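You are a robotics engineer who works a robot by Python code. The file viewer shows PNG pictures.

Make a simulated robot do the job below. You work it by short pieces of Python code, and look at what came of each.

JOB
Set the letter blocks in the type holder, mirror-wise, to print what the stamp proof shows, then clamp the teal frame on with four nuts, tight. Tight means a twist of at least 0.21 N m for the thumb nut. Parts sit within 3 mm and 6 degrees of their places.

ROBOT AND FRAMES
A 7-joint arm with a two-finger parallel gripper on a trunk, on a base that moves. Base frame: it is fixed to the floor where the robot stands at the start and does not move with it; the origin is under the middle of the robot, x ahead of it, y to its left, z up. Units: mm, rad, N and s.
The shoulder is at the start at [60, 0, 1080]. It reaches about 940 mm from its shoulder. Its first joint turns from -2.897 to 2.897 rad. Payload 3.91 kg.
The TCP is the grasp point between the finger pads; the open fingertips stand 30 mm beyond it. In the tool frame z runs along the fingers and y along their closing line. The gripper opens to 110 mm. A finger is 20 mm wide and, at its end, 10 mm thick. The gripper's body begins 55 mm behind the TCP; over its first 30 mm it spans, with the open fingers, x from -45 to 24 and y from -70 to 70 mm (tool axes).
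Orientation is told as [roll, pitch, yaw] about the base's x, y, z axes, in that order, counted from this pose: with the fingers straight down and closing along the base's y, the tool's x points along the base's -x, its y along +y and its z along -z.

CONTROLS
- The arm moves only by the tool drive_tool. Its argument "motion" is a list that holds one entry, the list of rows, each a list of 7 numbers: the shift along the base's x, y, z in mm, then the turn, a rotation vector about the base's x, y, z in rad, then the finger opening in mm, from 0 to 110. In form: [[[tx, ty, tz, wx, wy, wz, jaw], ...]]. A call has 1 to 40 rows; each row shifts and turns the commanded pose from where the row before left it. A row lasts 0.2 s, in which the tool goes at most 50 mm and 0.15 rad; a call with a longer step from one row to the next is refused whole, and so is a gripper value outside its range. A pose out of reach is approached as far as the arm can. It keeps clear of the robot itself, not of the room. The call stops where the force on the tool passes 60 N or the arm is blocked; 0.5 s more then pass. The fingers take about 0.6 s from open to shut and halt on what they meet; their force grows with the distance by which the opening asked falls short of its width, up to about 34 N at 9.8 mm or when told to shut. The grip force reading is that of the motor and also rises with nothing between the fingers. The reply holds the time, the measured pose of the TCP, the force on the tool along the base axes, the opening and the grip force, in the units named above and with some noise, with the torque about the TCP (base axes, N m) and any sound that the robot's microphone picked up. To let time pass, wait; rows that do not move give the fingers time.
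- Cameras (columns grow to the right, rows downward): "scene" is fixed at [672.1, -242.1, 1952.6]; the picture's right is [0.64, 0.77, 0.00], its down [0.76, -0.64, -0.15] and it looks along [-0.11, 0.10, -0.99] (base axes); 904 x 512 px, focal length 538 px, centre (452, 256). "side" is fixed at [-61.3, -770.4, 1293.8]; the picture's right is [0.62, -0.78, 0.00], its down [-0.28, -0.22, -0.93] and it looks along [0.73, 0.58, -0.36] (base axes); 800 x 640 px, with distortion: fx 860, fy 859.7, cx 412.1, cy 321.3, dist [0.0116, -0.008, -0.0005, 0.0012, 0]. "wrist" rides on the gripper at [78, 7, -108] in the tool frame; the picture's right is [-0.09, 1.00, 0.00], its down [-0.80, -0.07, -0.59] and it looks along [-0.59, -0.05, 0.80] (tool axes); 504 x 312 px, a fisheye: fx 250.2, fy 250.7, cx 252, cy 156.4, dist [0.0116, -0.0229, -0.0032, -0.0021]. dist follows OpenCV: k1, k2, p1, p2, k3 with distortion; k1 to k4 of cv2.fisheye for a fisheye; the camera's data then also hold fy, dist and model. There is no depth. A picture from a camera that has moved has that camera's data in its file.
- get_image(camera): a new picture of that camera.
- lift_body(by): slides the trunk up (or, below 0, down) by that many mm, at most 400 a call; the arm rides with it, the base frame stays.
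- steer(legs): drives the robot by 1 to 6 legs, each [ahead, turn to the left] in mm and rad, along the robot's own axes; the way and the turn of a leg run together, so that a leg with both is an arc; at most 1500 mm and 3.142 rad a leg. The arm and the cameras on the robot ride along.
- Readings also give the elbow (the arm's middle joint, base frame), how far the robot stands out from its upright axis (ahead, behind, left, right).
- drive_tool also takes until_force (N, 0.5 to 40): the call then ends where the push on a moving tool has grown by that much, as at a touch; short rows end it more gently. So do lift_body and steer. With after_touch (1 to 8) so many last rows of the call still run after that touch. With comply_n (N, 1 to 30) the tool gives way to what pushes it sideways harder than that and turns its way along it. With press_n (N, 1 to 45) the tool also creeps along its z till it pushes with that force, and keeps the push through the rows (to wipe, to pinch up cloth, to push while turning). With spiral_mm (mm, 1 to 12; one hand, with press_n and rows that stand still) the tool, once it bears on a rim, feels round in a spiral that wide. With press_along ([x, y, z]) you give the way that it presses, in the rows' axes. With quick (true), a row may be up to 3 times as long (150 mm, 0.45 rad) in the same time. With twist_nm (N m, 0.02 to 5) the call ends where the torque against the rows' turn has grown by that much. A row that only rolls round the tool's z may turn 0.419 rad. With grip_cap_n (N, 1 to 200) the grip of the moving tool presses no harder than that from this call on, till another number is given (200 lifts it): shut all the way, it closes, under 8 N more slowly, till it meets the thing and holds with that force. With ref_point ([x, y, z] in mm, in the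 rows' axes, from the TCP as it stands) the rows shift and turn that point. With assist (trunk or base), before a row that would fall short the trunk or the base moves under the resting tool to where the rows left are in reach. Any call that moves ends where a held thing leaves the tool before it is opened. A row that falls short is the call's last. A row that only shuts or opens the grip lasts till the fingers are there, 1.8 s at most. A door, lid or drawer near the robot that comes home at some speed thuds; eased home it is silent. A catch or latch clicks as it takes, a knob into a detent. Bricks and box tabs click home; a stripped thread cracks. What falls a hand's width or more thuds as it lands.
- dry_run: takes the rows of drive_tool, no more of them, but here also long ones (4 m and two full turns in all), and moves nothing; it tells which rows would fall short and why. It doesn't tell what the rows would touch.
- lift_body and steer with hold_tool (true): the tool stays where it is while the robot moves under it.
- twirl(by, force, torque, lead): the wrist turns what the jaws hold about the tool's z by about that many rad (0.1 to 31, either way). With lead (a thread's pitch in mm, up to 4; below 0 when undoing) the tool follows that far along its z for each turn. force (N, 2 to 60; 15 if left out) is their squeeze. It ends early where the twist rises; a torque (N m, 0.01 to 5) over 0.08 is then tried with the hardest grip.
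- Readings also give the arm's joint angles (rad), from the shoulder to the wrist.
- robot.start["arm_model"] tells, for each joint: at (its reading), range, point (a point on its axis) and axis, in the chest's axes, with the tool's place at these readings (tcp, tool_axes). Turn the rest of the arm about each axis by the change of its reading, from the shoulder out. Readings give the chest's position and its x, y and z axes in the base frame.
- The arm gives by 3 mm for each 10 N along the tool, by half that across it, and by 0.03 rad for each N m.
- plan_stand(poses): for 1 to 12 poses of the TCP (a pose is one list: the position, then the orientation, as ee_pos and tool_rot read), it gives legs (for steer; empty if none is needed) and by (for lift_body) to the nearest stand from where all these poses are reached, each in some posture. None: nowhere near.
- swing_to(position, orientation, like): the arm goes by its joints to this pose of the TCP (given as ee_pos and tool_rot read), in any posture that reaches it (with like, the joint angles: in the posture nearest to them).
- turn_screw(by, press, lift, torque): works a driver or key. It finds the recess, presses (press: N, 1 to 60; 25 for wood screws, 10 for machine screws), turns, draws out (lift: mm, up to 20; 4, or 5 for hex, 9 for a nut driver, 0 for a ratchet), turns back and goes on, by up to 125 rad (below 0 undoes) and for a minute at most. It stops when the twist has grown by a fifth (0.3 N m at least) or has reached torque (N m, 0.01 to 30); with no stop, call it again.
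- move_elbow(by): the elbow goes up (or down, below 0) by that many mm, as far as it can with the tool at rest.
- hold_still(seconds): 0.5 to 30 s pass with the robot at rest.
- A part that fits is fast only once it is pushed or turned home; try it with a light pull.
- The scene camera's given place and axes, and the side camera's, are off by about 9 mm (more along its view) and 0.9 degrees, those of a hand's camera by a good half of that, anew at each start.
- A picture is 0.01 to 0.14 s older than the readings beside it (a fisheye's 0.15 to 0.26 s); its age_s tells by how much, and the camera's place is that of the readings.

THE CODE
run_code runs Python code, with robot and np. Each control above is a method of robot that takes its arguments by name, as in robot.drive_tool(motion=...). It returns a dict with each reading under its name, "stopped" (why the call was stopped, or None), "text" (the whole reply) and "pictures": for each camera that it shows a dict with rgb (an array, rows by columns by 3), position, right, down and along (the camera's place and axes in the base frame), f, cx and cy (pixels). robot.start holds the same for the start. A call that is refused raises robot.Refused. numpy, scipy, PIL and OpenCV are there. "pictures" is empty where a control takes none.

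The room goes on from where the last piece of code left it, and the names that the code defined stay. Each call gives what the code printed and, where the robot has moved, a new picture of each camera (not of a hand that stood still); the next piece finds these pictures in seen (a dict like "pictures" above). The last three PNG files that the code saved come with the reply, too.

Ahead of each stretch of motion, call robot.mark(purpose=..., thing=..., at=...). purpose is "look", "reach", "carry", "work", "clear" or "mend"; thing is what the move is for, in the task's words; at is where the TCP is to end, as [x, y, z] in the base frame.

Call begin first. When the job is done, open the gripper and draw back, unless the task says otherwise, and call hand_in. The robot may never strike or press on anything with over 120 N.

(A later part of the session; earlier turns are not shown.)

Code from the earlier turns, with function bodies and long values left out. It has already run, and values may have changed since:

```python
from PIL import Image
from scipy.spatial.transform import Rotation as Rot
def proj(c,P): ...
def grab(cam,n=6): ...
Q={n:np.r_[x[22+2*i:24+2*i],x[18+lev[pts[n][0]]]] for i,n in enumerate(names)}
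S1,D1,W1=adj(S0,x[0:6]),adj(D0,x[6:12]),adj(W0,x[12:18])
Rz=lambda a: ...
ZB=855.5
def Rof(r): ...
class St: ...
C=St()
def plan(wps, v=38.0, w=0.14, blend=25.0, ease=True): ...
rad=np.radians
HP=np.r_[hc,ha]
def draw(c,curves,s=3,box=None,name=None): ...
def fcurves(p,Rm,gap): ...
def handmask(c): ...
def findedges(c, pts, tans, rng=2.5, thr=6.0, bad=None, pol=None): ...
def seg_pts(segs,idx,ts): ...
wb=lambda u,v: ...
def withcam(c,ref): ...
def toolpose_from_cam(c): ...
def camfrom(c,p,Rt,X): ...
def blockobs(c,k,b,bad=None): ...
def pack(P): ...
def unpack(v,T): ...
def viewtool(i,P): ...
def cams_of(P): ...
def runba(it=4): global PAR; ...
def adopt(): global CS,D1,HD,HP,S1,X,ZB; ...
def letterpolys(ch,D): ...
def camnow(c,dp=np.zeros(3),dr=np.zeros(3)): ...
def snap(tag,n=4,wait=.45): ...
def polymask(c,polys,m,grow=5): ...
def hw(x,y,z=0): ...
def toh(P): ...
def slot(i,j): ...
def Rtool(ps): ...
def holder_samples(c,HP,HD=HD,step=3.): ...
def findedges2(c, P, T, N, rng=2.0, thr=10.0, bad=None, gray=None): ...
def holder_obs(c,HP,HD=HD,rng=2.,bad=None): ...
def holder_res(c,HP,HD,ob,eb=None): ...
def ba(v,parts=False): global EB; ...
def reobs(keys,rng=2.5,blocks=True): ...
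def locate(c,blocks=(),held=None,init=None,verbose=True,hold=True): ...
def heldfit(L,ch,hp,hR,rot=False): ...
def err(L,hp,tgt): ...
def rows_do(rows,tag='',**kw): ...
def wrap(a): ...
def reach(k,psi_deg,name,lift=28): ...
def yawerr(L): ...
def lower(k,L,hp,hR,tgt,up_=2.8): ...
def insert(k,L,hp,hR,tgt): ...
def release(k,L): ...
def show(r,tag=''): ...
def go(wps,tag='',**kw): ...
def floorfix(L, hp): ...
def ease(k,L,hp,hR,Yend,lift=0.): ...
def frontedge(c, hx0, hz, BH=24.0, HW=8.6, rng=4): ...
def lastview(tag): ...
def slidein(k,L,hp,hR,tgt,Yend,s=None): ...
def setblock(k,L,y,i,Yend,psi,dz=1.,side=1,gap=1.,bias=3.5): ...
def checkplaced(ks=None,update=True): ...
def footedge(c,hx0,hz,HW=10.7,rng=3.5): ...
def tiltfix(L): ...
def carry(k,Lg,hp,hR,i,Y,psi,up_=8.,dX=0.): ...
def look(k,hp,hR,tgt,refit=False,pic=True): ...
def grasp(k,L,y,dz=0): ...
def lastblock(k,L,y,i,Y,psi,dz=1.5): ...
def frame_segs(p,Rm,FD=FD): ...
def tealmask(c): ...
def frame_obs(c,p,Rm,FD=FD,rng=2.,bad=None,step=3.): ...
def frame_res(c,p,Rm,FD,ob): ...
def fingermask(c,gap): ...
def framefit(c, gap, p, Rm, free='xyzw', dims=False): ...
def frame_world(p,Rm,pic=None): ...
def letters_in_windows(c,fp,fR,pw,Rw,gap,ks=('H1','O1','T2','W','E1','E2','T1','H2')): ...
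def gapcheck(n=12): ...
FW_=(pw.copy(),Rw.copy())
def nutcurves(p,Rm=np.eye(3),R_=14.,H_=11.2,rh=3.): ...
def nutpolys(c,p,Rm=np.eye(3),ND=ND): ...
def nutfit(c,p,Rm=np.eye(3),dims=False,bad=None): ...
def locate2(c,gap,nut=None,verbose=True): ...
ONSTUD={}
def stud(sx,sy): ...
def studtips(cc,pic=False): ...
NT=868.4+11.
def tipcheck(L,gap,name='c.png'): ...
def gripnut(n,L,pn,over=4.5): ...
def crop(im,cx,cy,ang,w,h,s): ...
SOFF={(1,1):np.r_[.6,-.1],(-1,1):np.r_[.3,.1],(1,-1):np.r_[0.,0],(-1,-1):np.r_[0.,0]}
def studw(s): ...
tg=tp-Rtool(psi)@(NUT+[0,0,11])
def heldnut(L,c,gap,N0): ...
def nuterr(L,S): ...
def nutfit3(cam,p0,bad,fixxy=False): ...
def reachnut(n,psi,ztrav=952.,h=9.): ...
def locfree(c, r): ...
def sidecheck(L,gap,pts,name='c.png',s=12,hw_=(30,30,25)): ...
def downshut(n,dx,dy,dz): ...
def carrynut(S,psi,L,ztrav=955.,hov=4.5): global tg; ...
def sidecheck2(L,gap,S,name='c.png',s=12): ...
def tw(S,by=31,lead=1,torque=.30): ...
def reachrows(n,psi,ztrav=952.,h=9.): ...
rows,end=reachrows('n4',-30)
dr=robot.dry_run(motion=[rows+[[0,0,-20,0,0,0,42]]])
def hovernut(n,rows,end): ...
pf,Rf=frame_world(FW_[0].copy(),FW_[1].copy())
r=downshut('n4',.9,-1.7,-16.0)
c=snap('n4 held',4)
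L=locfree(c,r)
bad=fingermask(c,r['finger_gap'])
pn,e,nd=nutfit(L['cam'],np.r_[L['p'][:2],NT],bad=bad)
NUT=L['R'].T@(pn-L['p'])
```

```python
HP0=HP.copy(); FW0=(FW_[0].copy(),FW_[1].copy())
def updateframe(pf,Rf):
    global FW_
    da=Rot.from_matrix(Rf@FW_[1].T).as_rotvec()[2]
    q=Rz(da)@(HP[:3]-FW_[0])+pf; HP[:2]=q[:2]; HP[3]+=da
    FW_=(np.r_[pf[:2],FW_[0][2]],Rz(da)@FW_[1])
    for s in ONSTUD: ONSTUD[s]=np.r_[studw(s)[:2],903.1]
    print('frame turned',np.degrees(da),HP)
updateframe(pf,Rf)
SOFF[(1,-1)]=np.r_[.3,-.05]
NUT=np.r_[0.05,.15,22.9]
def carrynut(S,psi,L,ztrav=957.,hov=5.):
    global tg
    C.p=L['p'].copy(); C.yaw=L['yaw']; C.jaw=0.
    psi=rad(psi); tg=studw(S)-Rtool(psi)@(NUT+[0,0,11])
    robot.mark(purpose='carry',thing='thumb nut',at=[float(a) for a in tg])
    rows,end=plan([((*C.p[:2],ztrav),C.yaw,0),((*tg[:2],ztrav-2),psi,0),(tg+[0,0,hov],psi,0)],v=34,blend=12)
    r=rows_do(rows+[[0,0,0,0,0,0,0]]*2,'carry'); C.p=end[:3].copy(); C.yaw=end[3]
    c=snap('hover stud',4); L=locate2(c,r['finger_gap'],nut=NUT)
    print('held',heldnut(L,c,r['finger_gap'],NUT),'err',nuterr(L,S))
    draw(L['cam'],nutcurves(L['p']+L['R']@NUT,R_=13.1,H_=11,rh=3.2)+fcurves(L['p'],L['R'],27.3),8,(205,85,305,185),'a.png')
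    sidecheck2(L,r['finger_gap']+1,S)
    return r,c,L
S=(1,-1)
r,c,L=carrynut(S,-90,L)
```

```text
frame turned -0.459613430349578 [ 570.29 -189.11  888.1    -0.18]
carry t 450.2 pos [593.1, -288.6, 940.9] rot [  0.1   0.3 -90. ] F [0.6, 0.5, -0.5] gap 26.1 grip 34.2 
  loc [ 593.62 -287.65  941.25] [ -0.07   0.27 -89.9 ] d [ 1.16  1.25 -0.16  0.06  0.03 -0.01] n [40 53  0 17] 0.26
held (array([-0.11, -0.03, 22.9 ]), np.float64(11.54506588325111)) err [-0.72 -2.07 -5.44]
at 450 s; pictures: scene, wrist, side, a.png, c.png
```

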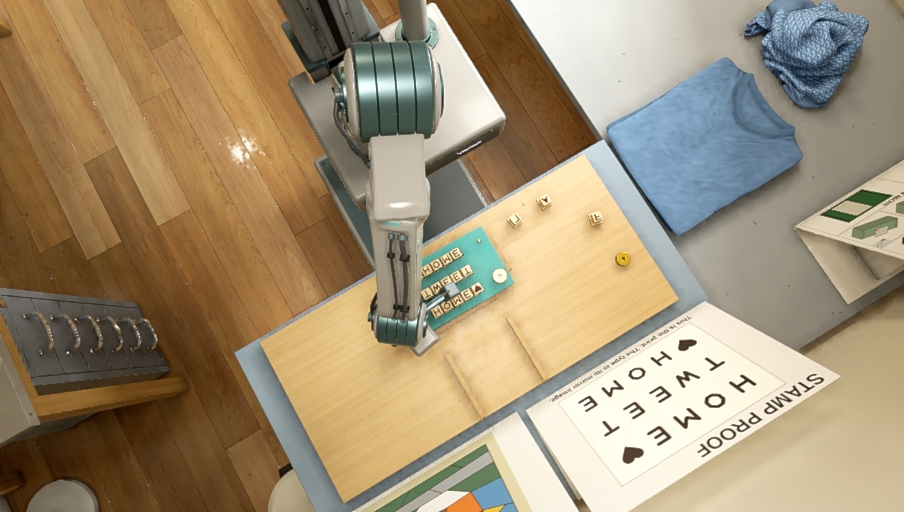

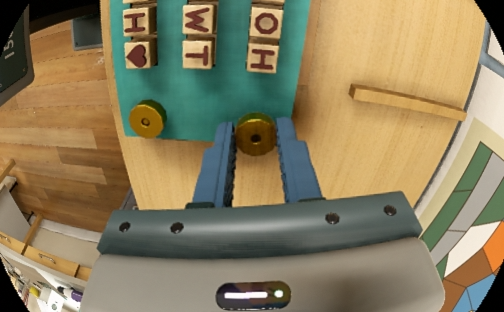

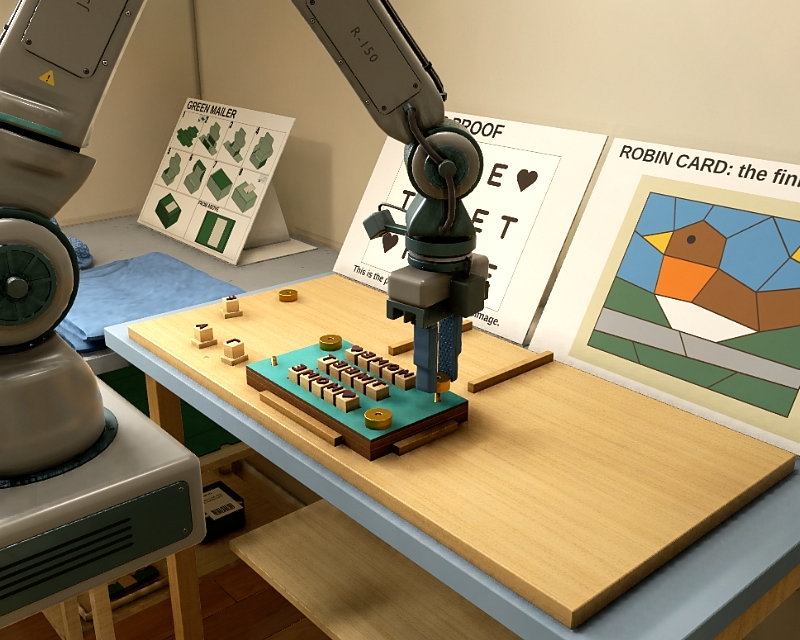

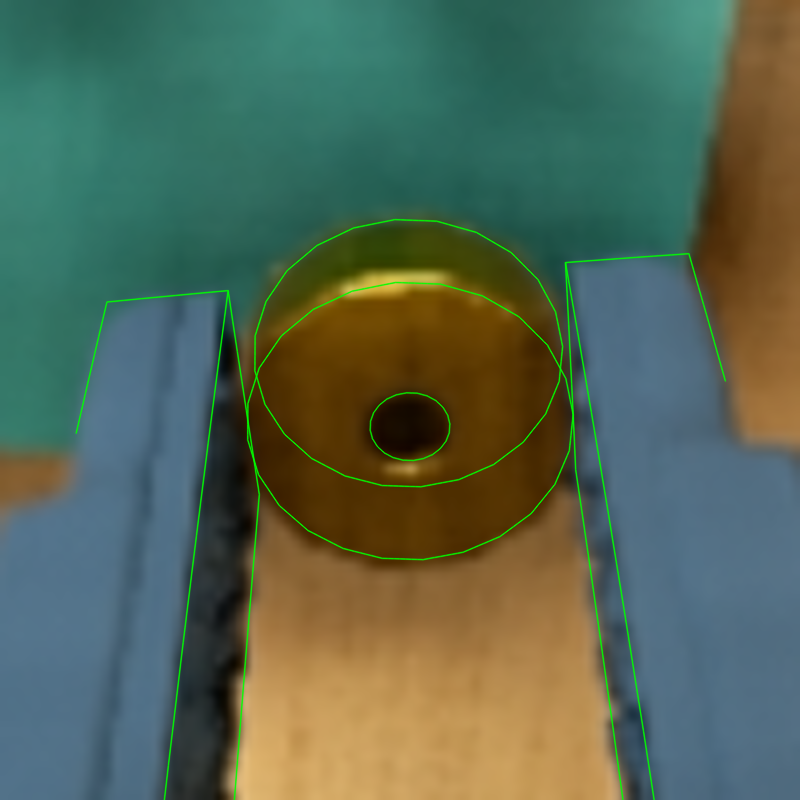

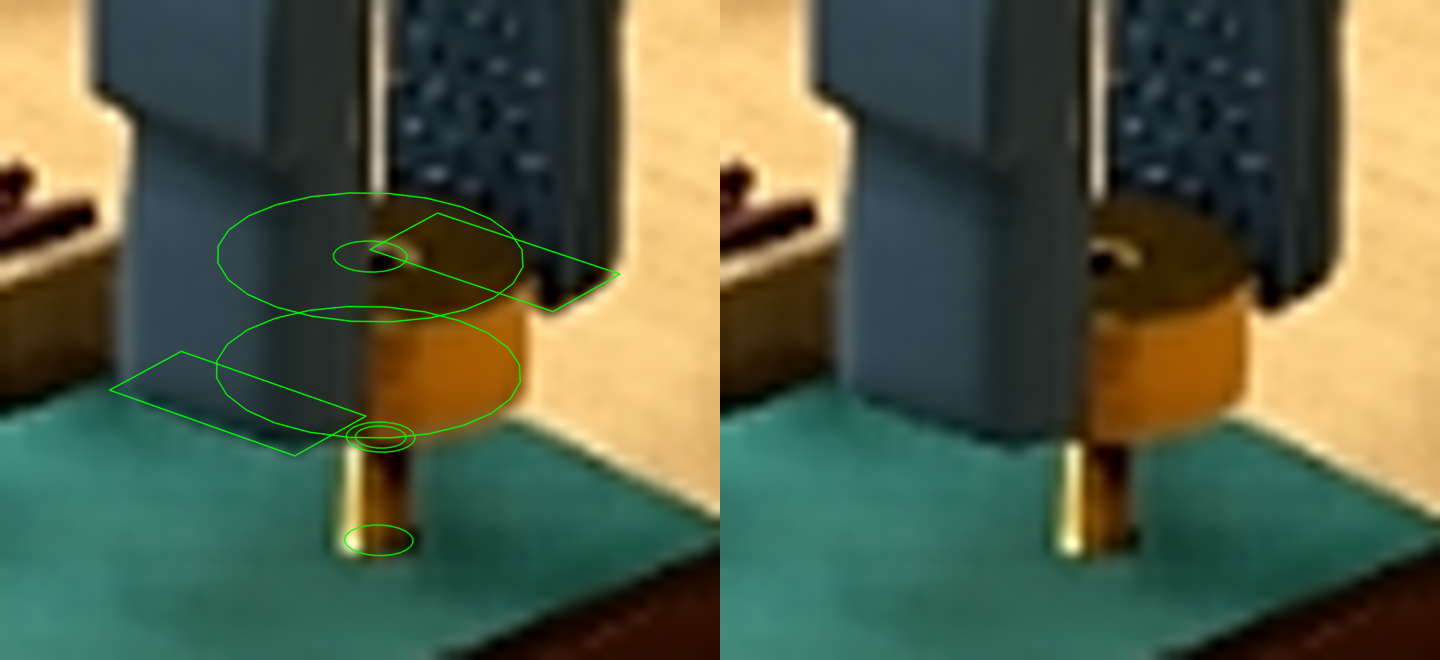

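```python
robot.mark(purpose='work',thing='thumb nut',at=[float(a) for a in studw(S)+[0,0,24]])
r=rows_do([[-.85,-1.55,-.5,0,0,0,0]]+[[0,0,0,0,0,0,0]]*6,'seat n4',press_n=5); print(r['mean force'],r['ft_torque'])
c=snap('n4 seat',4); L=locate2(c,r['finger_gap'],nut=NUT); print(nuterr(L,S),heldnut(L,c,r['finger_gap'],NUT))
sidecheck2(L,r['finger_gap']+1,S)
```

```text
seat n4 t 451.9 pos [592.3, -289.5, 928.9] rot [  0.1   0.5 -89.8] F [1.6, -0.1, 1.1] gap 26.1 grip 33.8 
[0.13, 0.16, -0.49] [0.01, 0.01, 0.02]
  loc [ 593.   -289.61  931.07] [  0.     0.35 -89.85] d [0.65 0.97 0.36 0.06 0.03 0.01] n [37 52  0 18] 0.2
[-0.15 -0.15  4.73] (array([ 0.24, -0.03, 22.9 ]), np.float64(11.34211025744852))
at 452 s; pictures: scene, wrist, side, c.png
```

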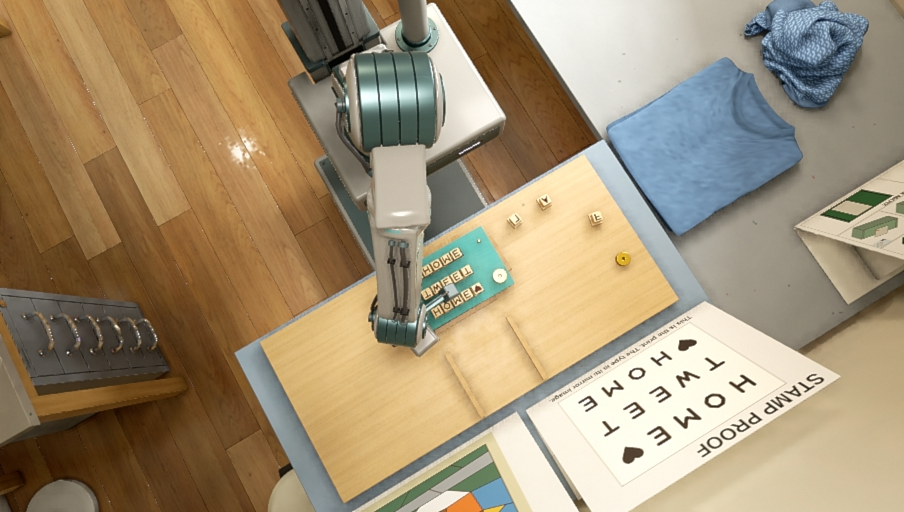

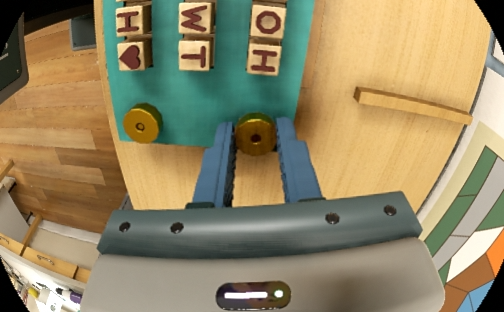

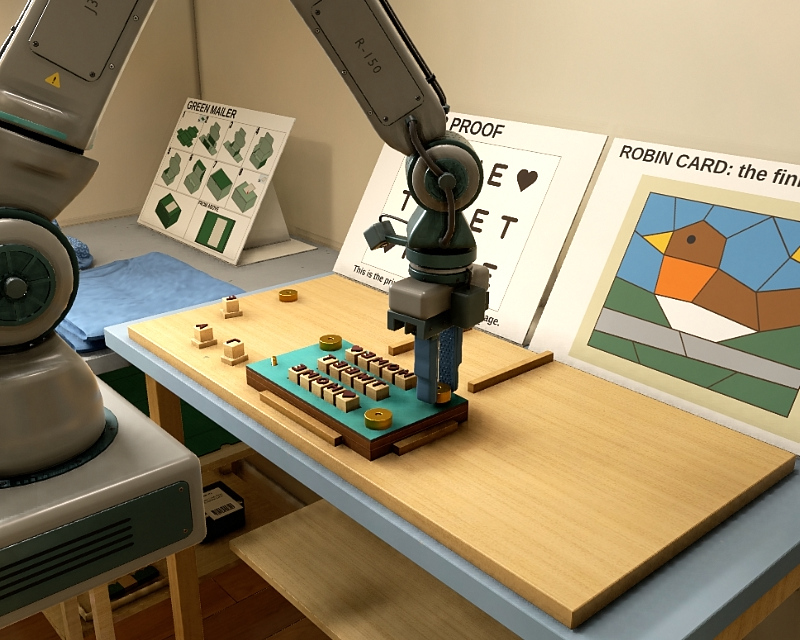

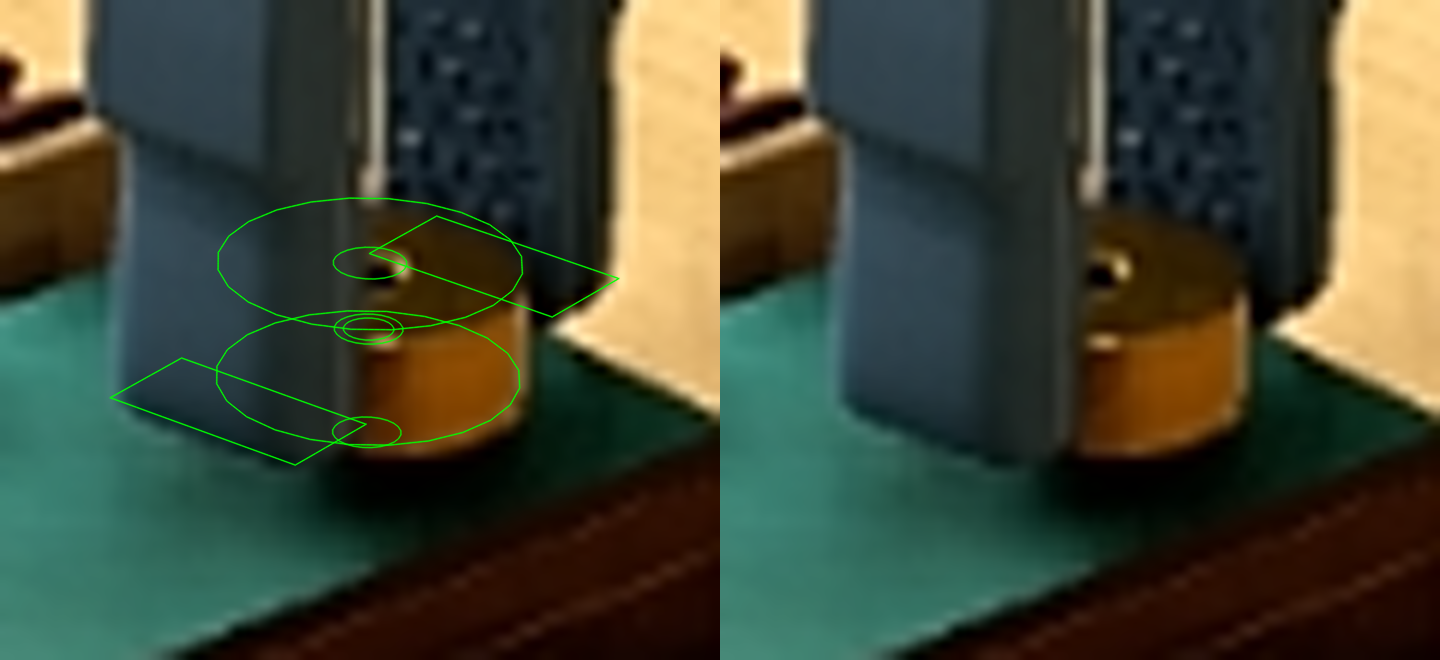

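```python
r,c,L=tw(S,lead=.8)
```

```text
twirl t 520.6 pos [593.4, -289.8, 925.9] rot [ -0.5  -0.3 119.8] F [0.3, 0.0, 0.0] gap 41.7 grip 0.1 
    ['fingers rolled: 21.468', 'strokes: 8']
   j [-0.442, 0.658, -1.002, 2.185, 0.859, 0.766, 2.871] [496.7, -48.7, 1371.0]
  loc [ 594.31 -289.2   925.49] [ -0.64  -0.4  119.61] d [ 0.5  -0.46 -0.24  0.06  0.06 -0.1 ] n [ 0  3  0 44] 0.45
   nut top 901.3556585417595 (seated 903.1)  tips over frame 3.340191168900674
at 521 s; pictures: scene, wrist, side, a.png
```

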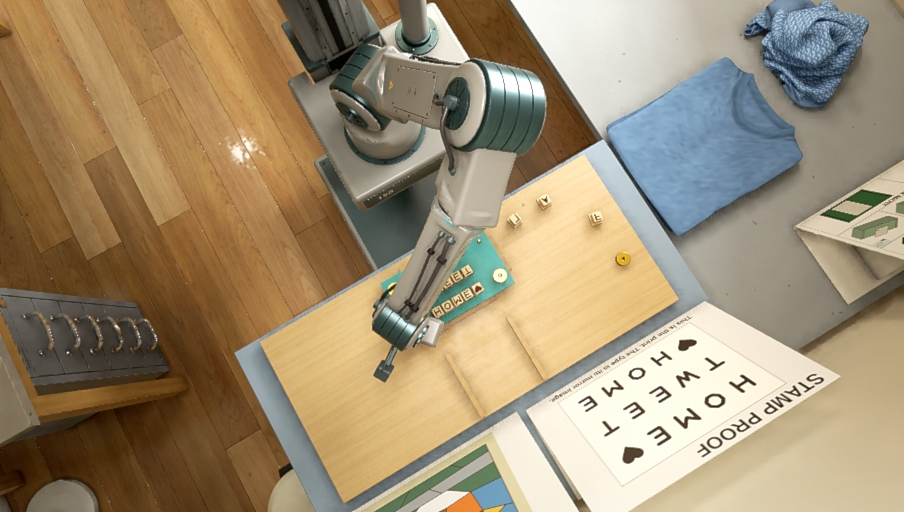

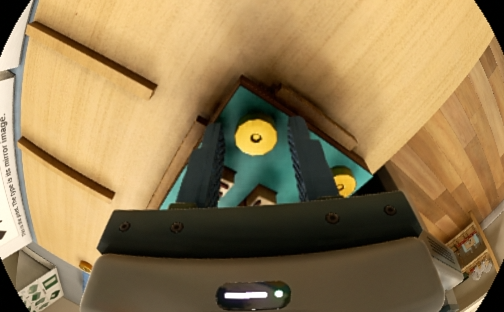

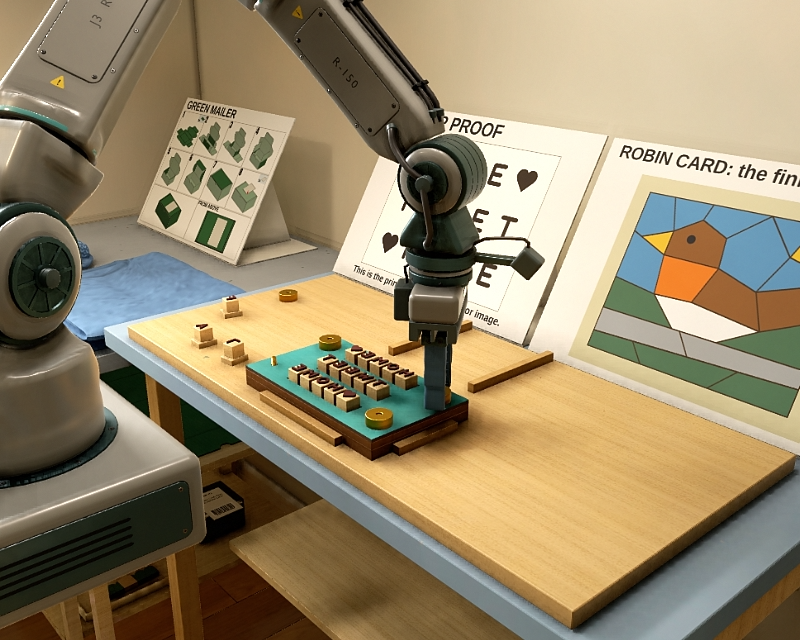

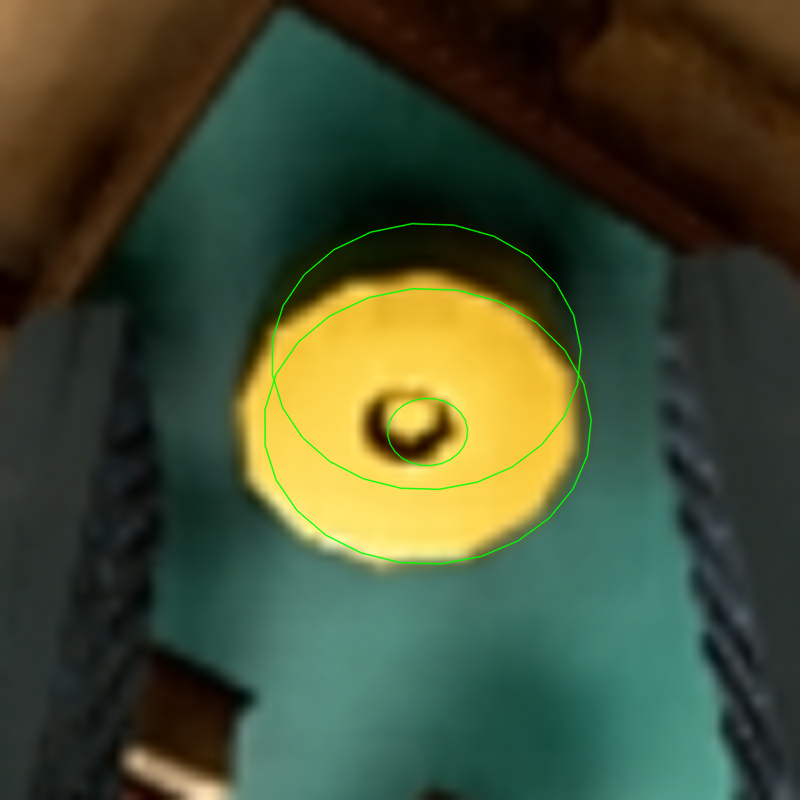

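```python
r,c,L=tw(S,by=16,lead=.8)
d_=withcam(grab('side',6),D1)
q=proj(d_,studw(S))[0].astype(int); box=(q[0]-30,q[1]-22,q[0]+30,q[1]+28)
Image.fromarray(np.hstack([draw(d_,nutcurves(np.r_[studw(S)[:2],903.1],R_=13.3,H_=11,rh=3.2),12,box),draw(d_,[],12,box)])).save('c.png')
```

```text
twirl t 583.0 pos [592.0, -289.7, 925.6] rot [ -0.2   0.  119.5] F [-0.5, 0.0, -0.2] gap 41.2 grip 0.1 
    ['fingers rolled: 15.708', 'strokes: 6']
   j [-0.45, 0.658, -1.005, 2.19, 0.855, 0.756, 2.878] [503.3, -47.8, 1367.8]
  loc [ 593.15 -288.28  923.96] [ -0.19  -0.08 119.48] d [ 1.47 -0.03 -0.99  0.05  0.03 -0.02] n [ 0  4  0 44] 0.15
   nut top 901.4607815312836 (seated 903.1)  tips over frame 1.8142346164088394
at 583 s; pictures: scene, wrist, side, a.png, c.png
```

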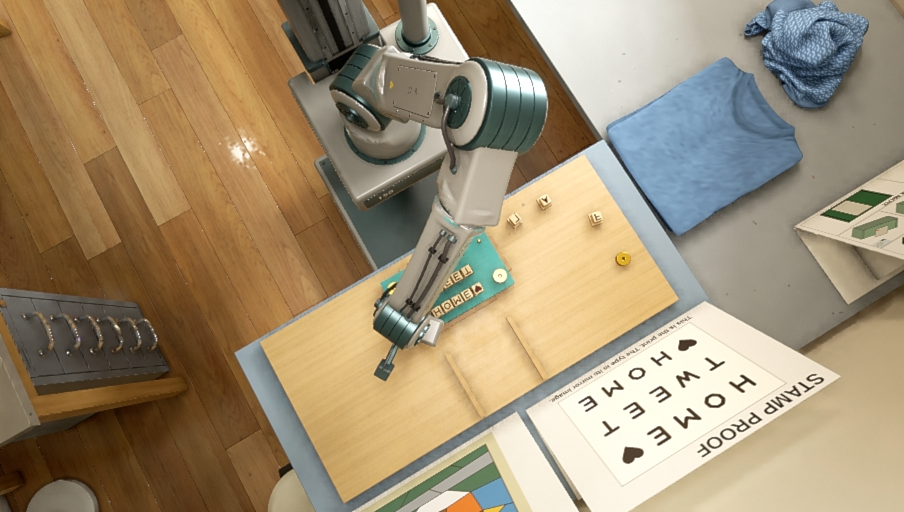

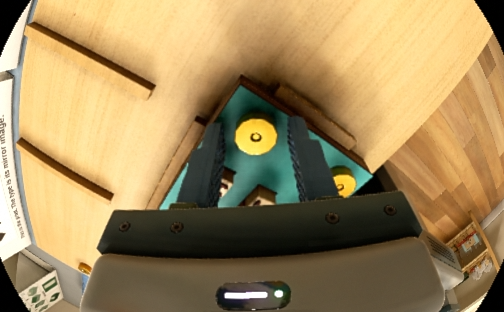

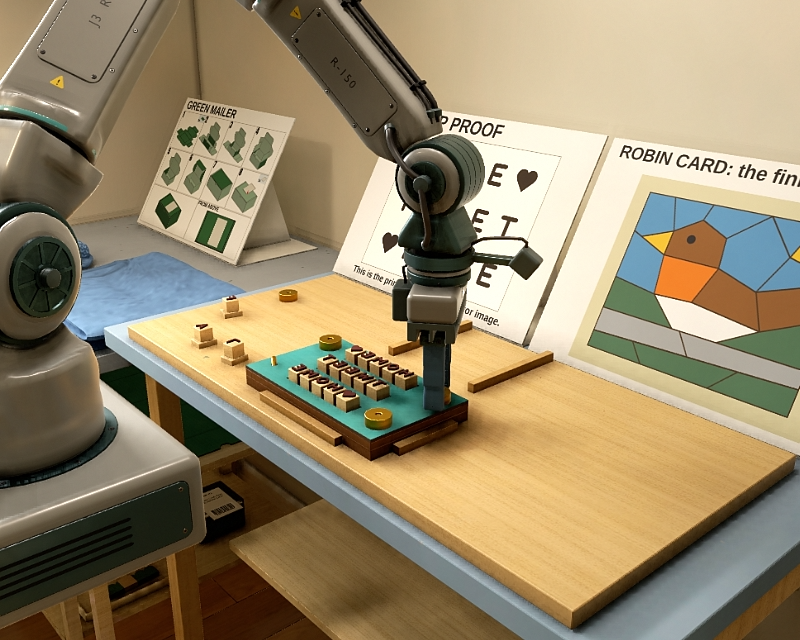

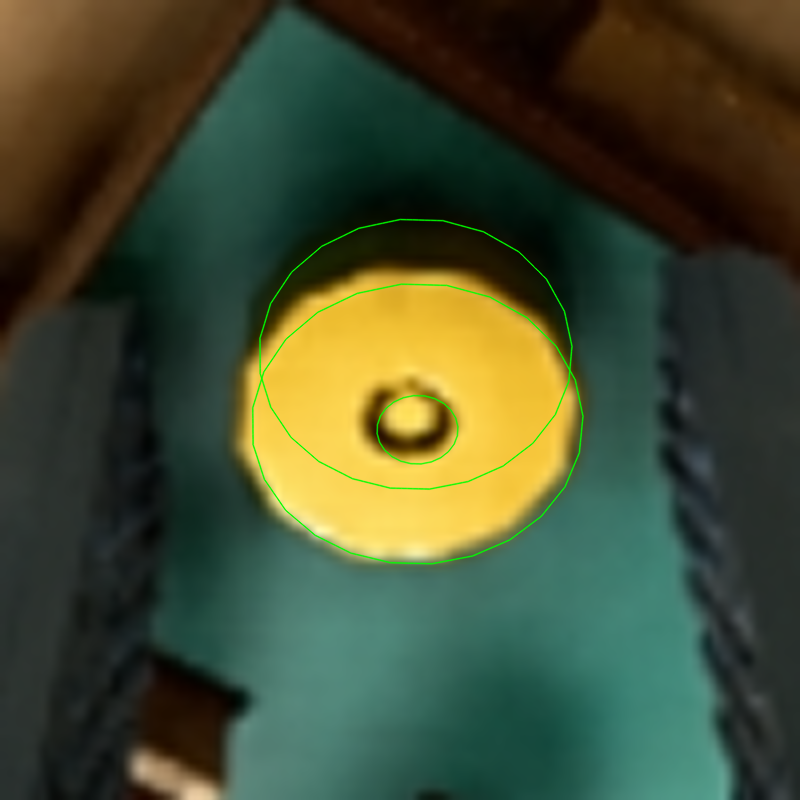

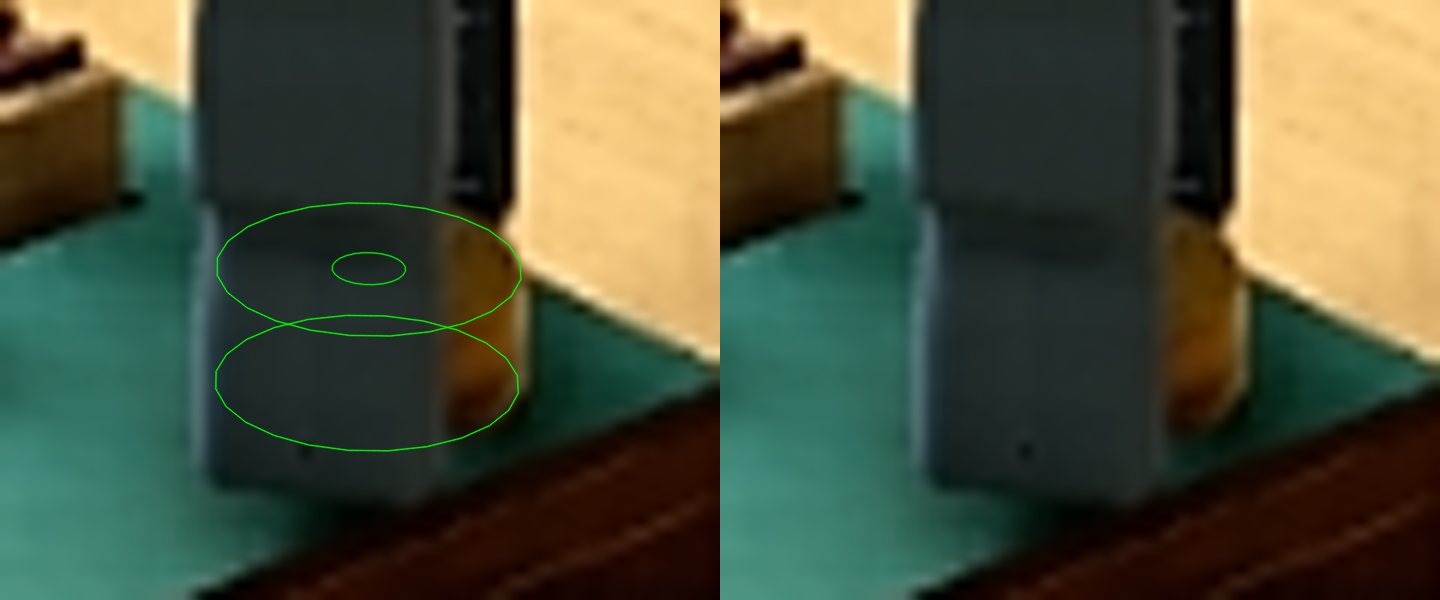

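```python
zt=Rof(r)[:,2]; print(zt)
rows=[[0,0,0,*(-zt*.3927),41.2]]*4
try: r=rows_do(rows+[[0,0,0,0,0,0,33],[0,0,0,0,0,0,0],[0,0,0,0,0,0,0],[0,0,0,0,0,0,0]],'regrip',grip_cap_n=200)
except robot.Refused as ex: print('refused',ex)
print(r['ft_torque'],r['mean force'])
t0=r['ft_torque']; y0=r['tool_rot'][2]
r=rows_do([[0,0,0,*(zt*.03),0]]*16,'twist',twist_nm=.28); print(r['ft_torque'],'turned',wrap(y0-r['tool_rot'][2]))
c=snap('tw chk',4); draw(c,[],8,(205,85,305,185),'a.png')
```

```text
[ 0.  0. -1.]
regrip t 585.4 pos [591.6, -289.8, 923.7] rot [   0.1    0.1 -150.8] F [1.0, -2.5, 0.4] gap 26.8 grip 34.2 
[0.21, 0.06, -0.02] [0.41, -0.4, 0.49]
twist t 587.9 pos [591.7, -289.4, 923.9] rot [   0.2    0.2 -161.7] F [0.0, -1.1, 0.5] gap 26.1 grip 33.9 STOP stopped in row 8: the torque grew by the amount asked; the commanded pose is now the measured one
[0.1, 0.03, -0.22] turned 0.18999999999999995
at 588 s; pictures: scene, wrist, side, a.png
```

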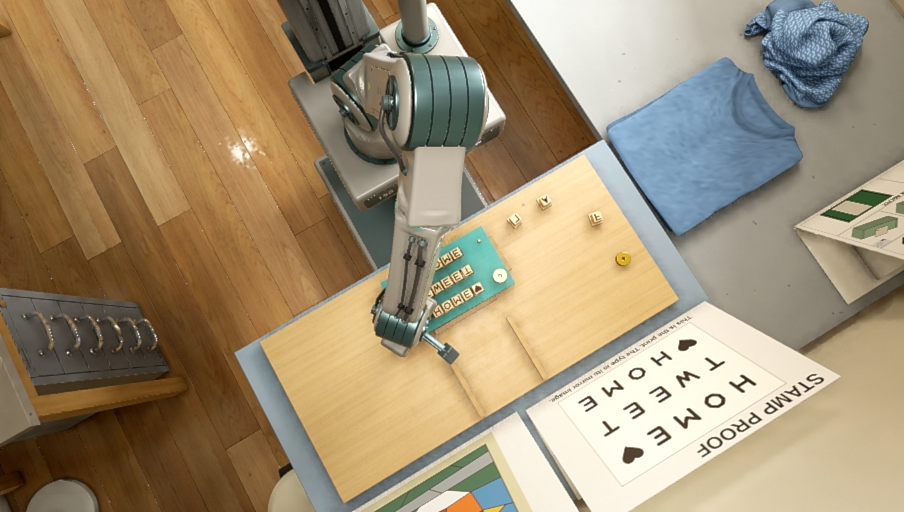

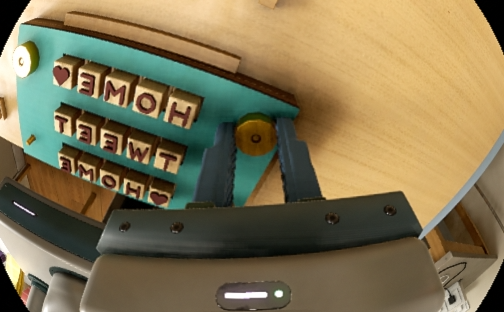

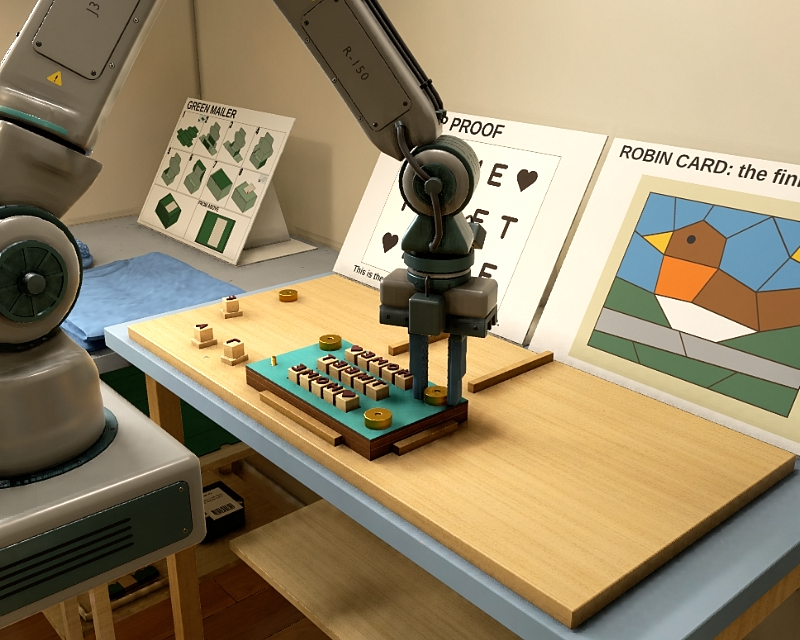

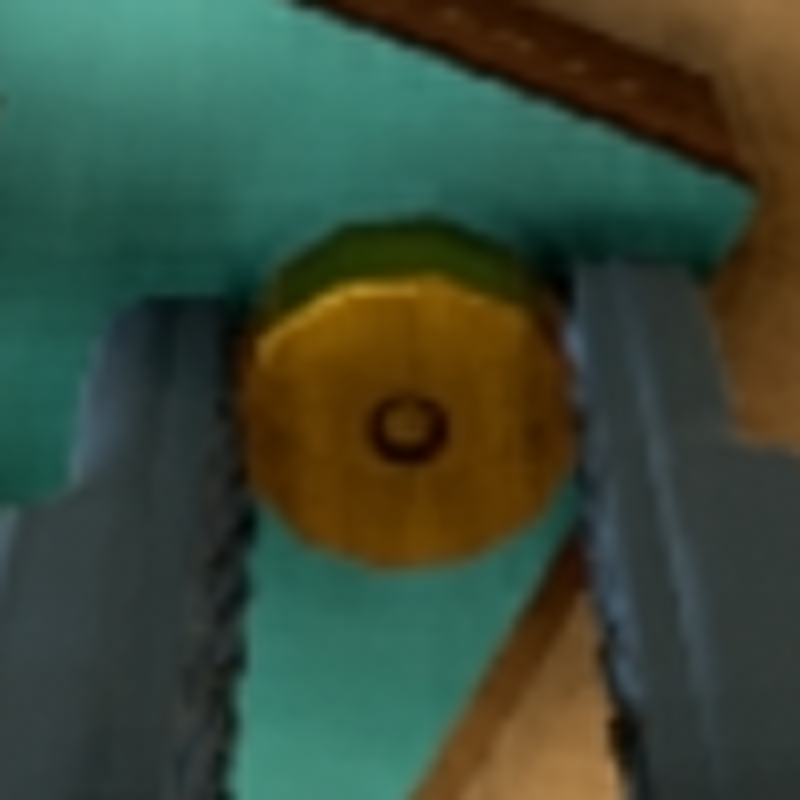

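```python
y0=r['tool_rot'][2]
r=rows_do([[0,0,0,*(zt*.012),0]]*6+[[0,0,0,0,0,0,0]]*2,'twist',twist_nm=.10); print(r['ft_torque'],'turned',wrap(y0-r['tool_rot'][2]))
c=snap('tw chk',4); draw(c,[],8,(205,85,305,185),'a.png')
d_=withcam(grab('side',6),D1)
q=proj(d_,studw(S))[0].astype(int); box=(q[0]-30,q[1]-22,q[0]+30,q[1]+28)
Image.fromarray(np.hstack([draw(d_,nutcurves(np.r_[studw(S)[:2],903.1],R_=13.3,H_=11,rh=3.2),12,box),draw(d_,[],12,box)])).save('c.png')
```

```text
twist t 588.8 pos [591.8, -289.4, 923.9] rot [   0.1    0.2 -162.3] F [0.5, -0.3, 0.7] gap 26.1 grip 34.3 STOP stopped in row 3: the torque grew by the amount asked; the commanded pose is now the measured one
[0.08, 0.05, -0.12] turned 0.01100000000000012
at 589 s; pictures: scene, wrist, side, a.png, c.png
```

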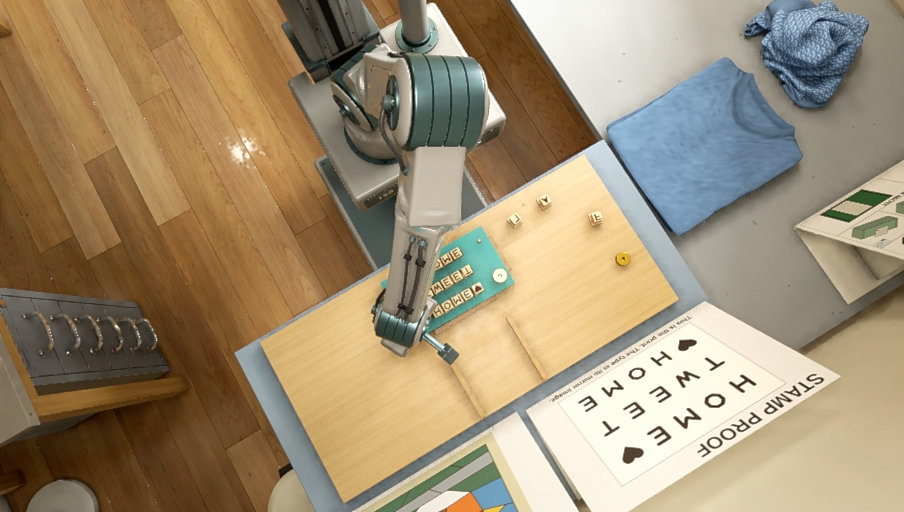

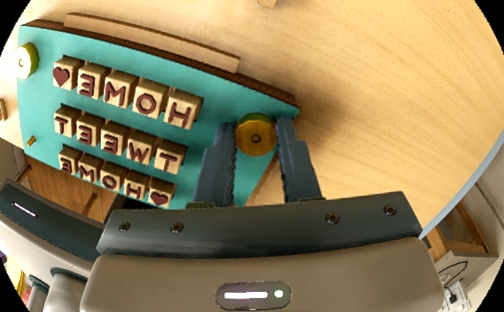

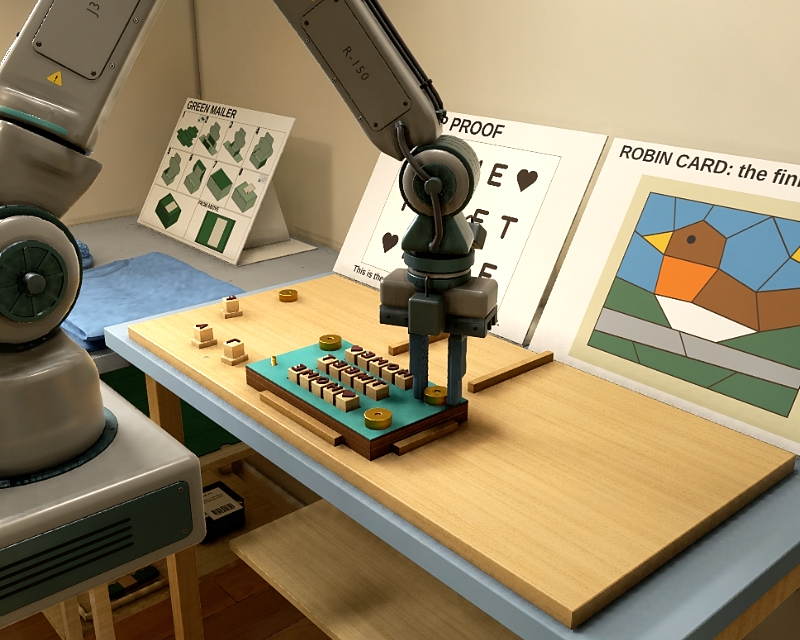

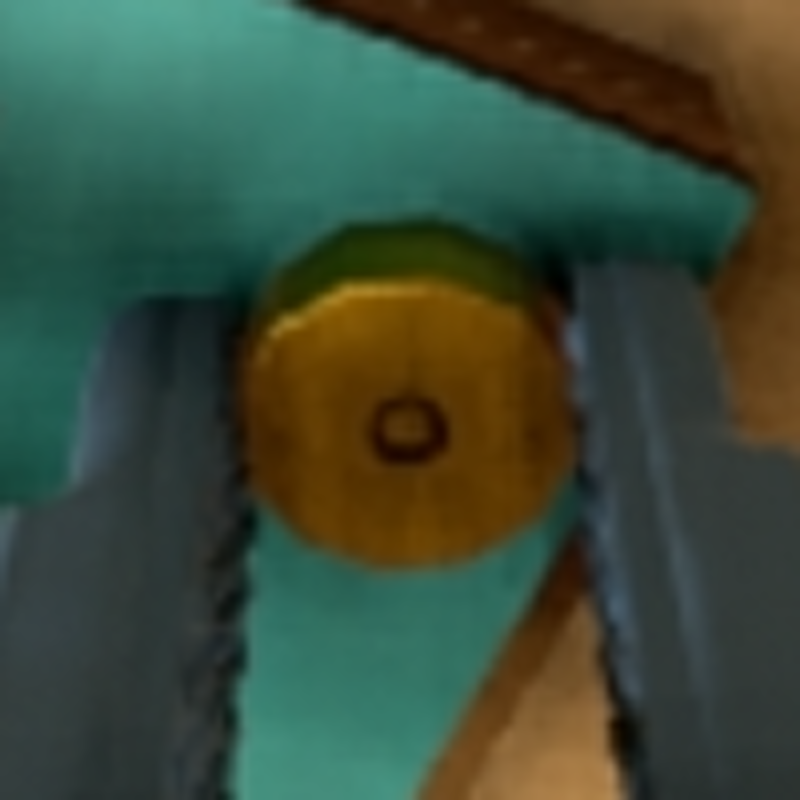

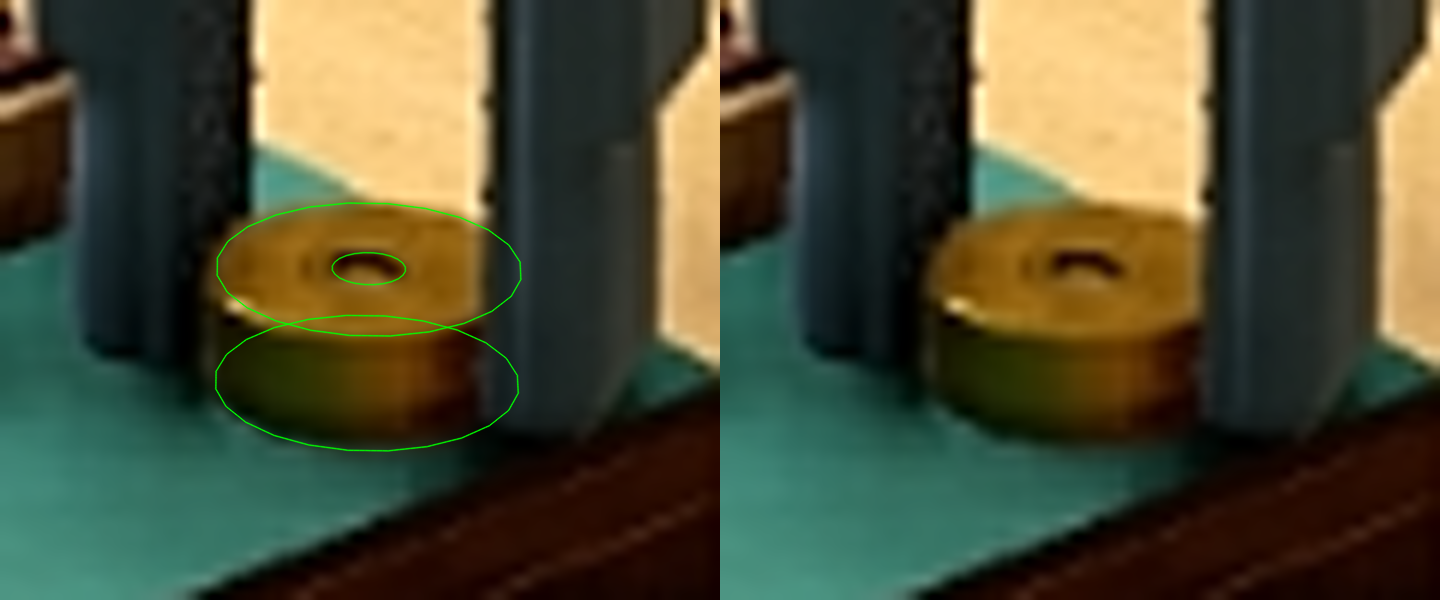

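```python
y0=r['tool_rot'][2]
r=rows_do([[0,0,0,*(zt*.01),0]]*4+[[0,0,0,0,0,0,0]]*3,'twist',twist_nm=.33); print(r['ft_torque'],r.get('mean force'),'turned',wrap(y0-r['tool_rot'][2]))
```

```text
twist t 590.1 pos [591.8, -289.4, 923.9] rot [   0.3    0.2 -162.7] F [0.6, -1.5, 0.7] gap 26.4 grip 33.8 STOP stopped in row 4: the torque grew by the amount asked; the commanded pose is now the measured one
[0.04, -0.01, -0.07] None turned 0.005999999999999783
at 590 s; pictures: scene, wrist, side
```

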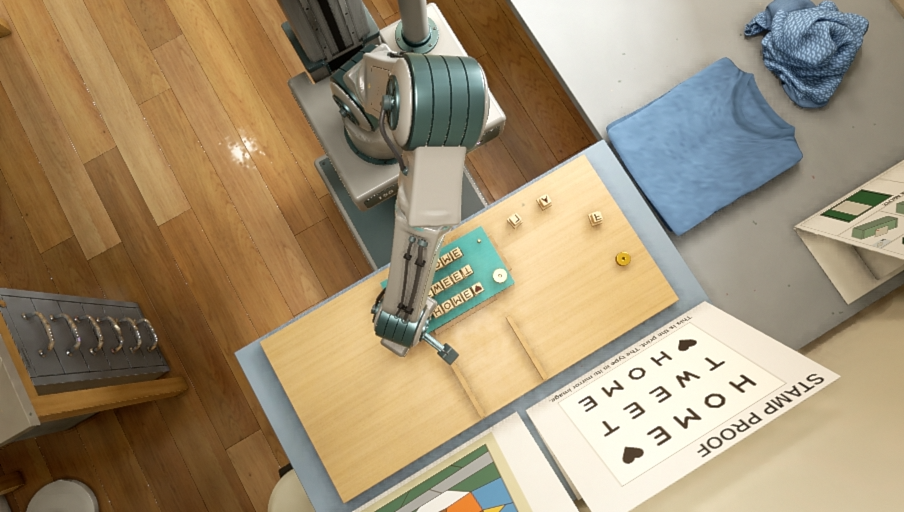

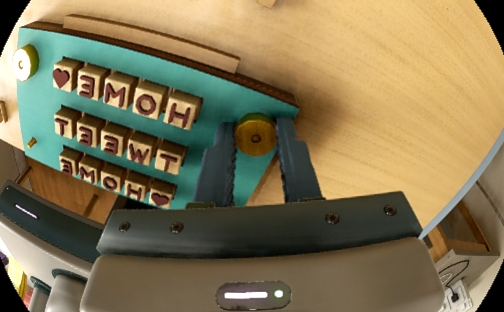

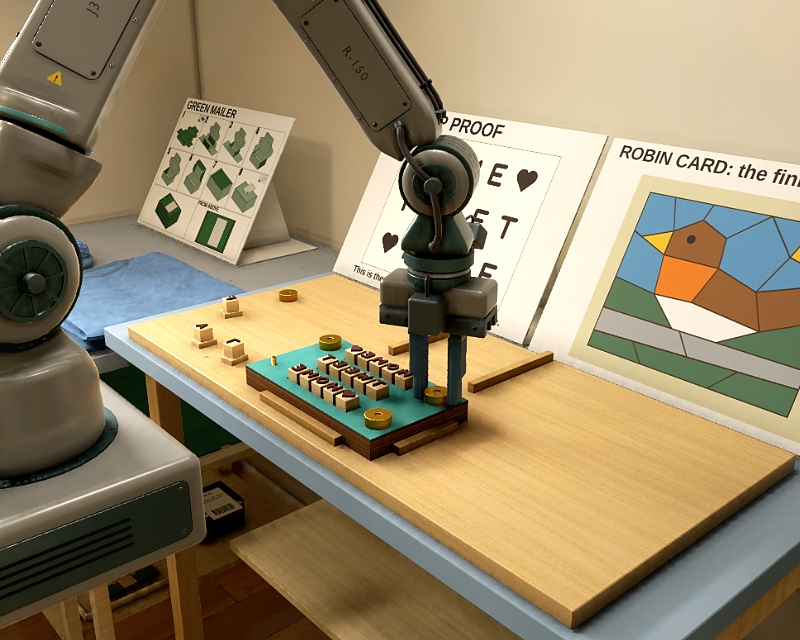

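```python
ONSTUD[(1,-1)]=np.r_[studw((1,-1))[:2],903.1]
C.p=np.array(r['ee_pos'])+[.4,0,.8]; C.yaw=r['tool_rot'][2]; C.jaw=42.
rows,end=reachrows('n3',-140); print(len(rows))
dr=robot.dry_run(motion=[rows+[[0,0,-20,0,0,0,42]]]); print(dr['text'])
assert 'every row' in dr['text']
robot.mark(purpose='clear',thing='thumb nut',at=[float(a) for a in C.p])
r=rows_do([[0,0,0,0,0,0,42]],'open')
r,c,L,pn=hovernut('n3',rows,end)
pf,Rf=frame_world(FW_[0].copy(),FW_[1].copy()); updateframe(pf,Rf)
```

```text
18
every row is in reach
open t 590.6 pos [592.3, -290.2, 923.4] rot [   0.3    0.3 -162.7] F [0.5, 0.0, 0.3] gap 42.3 grip 0.0 
hover n3 t 594.3 pos [758.3, 111.5, 918.8] rot [   0.2    0.3 -139.9] F [-0.6, -0.5, -0.2] gap 42.3 grip 0.0 
  free [758.05 110.99 919.98] [   0.07    0.13 -139.72] spread [-1.3  -1.02  0.37]
[760.25 109.13 879.4 ] 17.161781762892616 in tool [ 0.39  2.79 40.59] shift [  2.2   -1.86 -40.58]
  fixed cams: frame top in holder [0.47 0.21 4.01] rot [ 0.04  0.02 -0.16] n [287, 404] rms 0.13
frame turned -0.023049266632445373 [ 570.36 -188.63  888.1    -0.18]
at 594 s; pictures: scene, wrist, side, a.png, c.png
```

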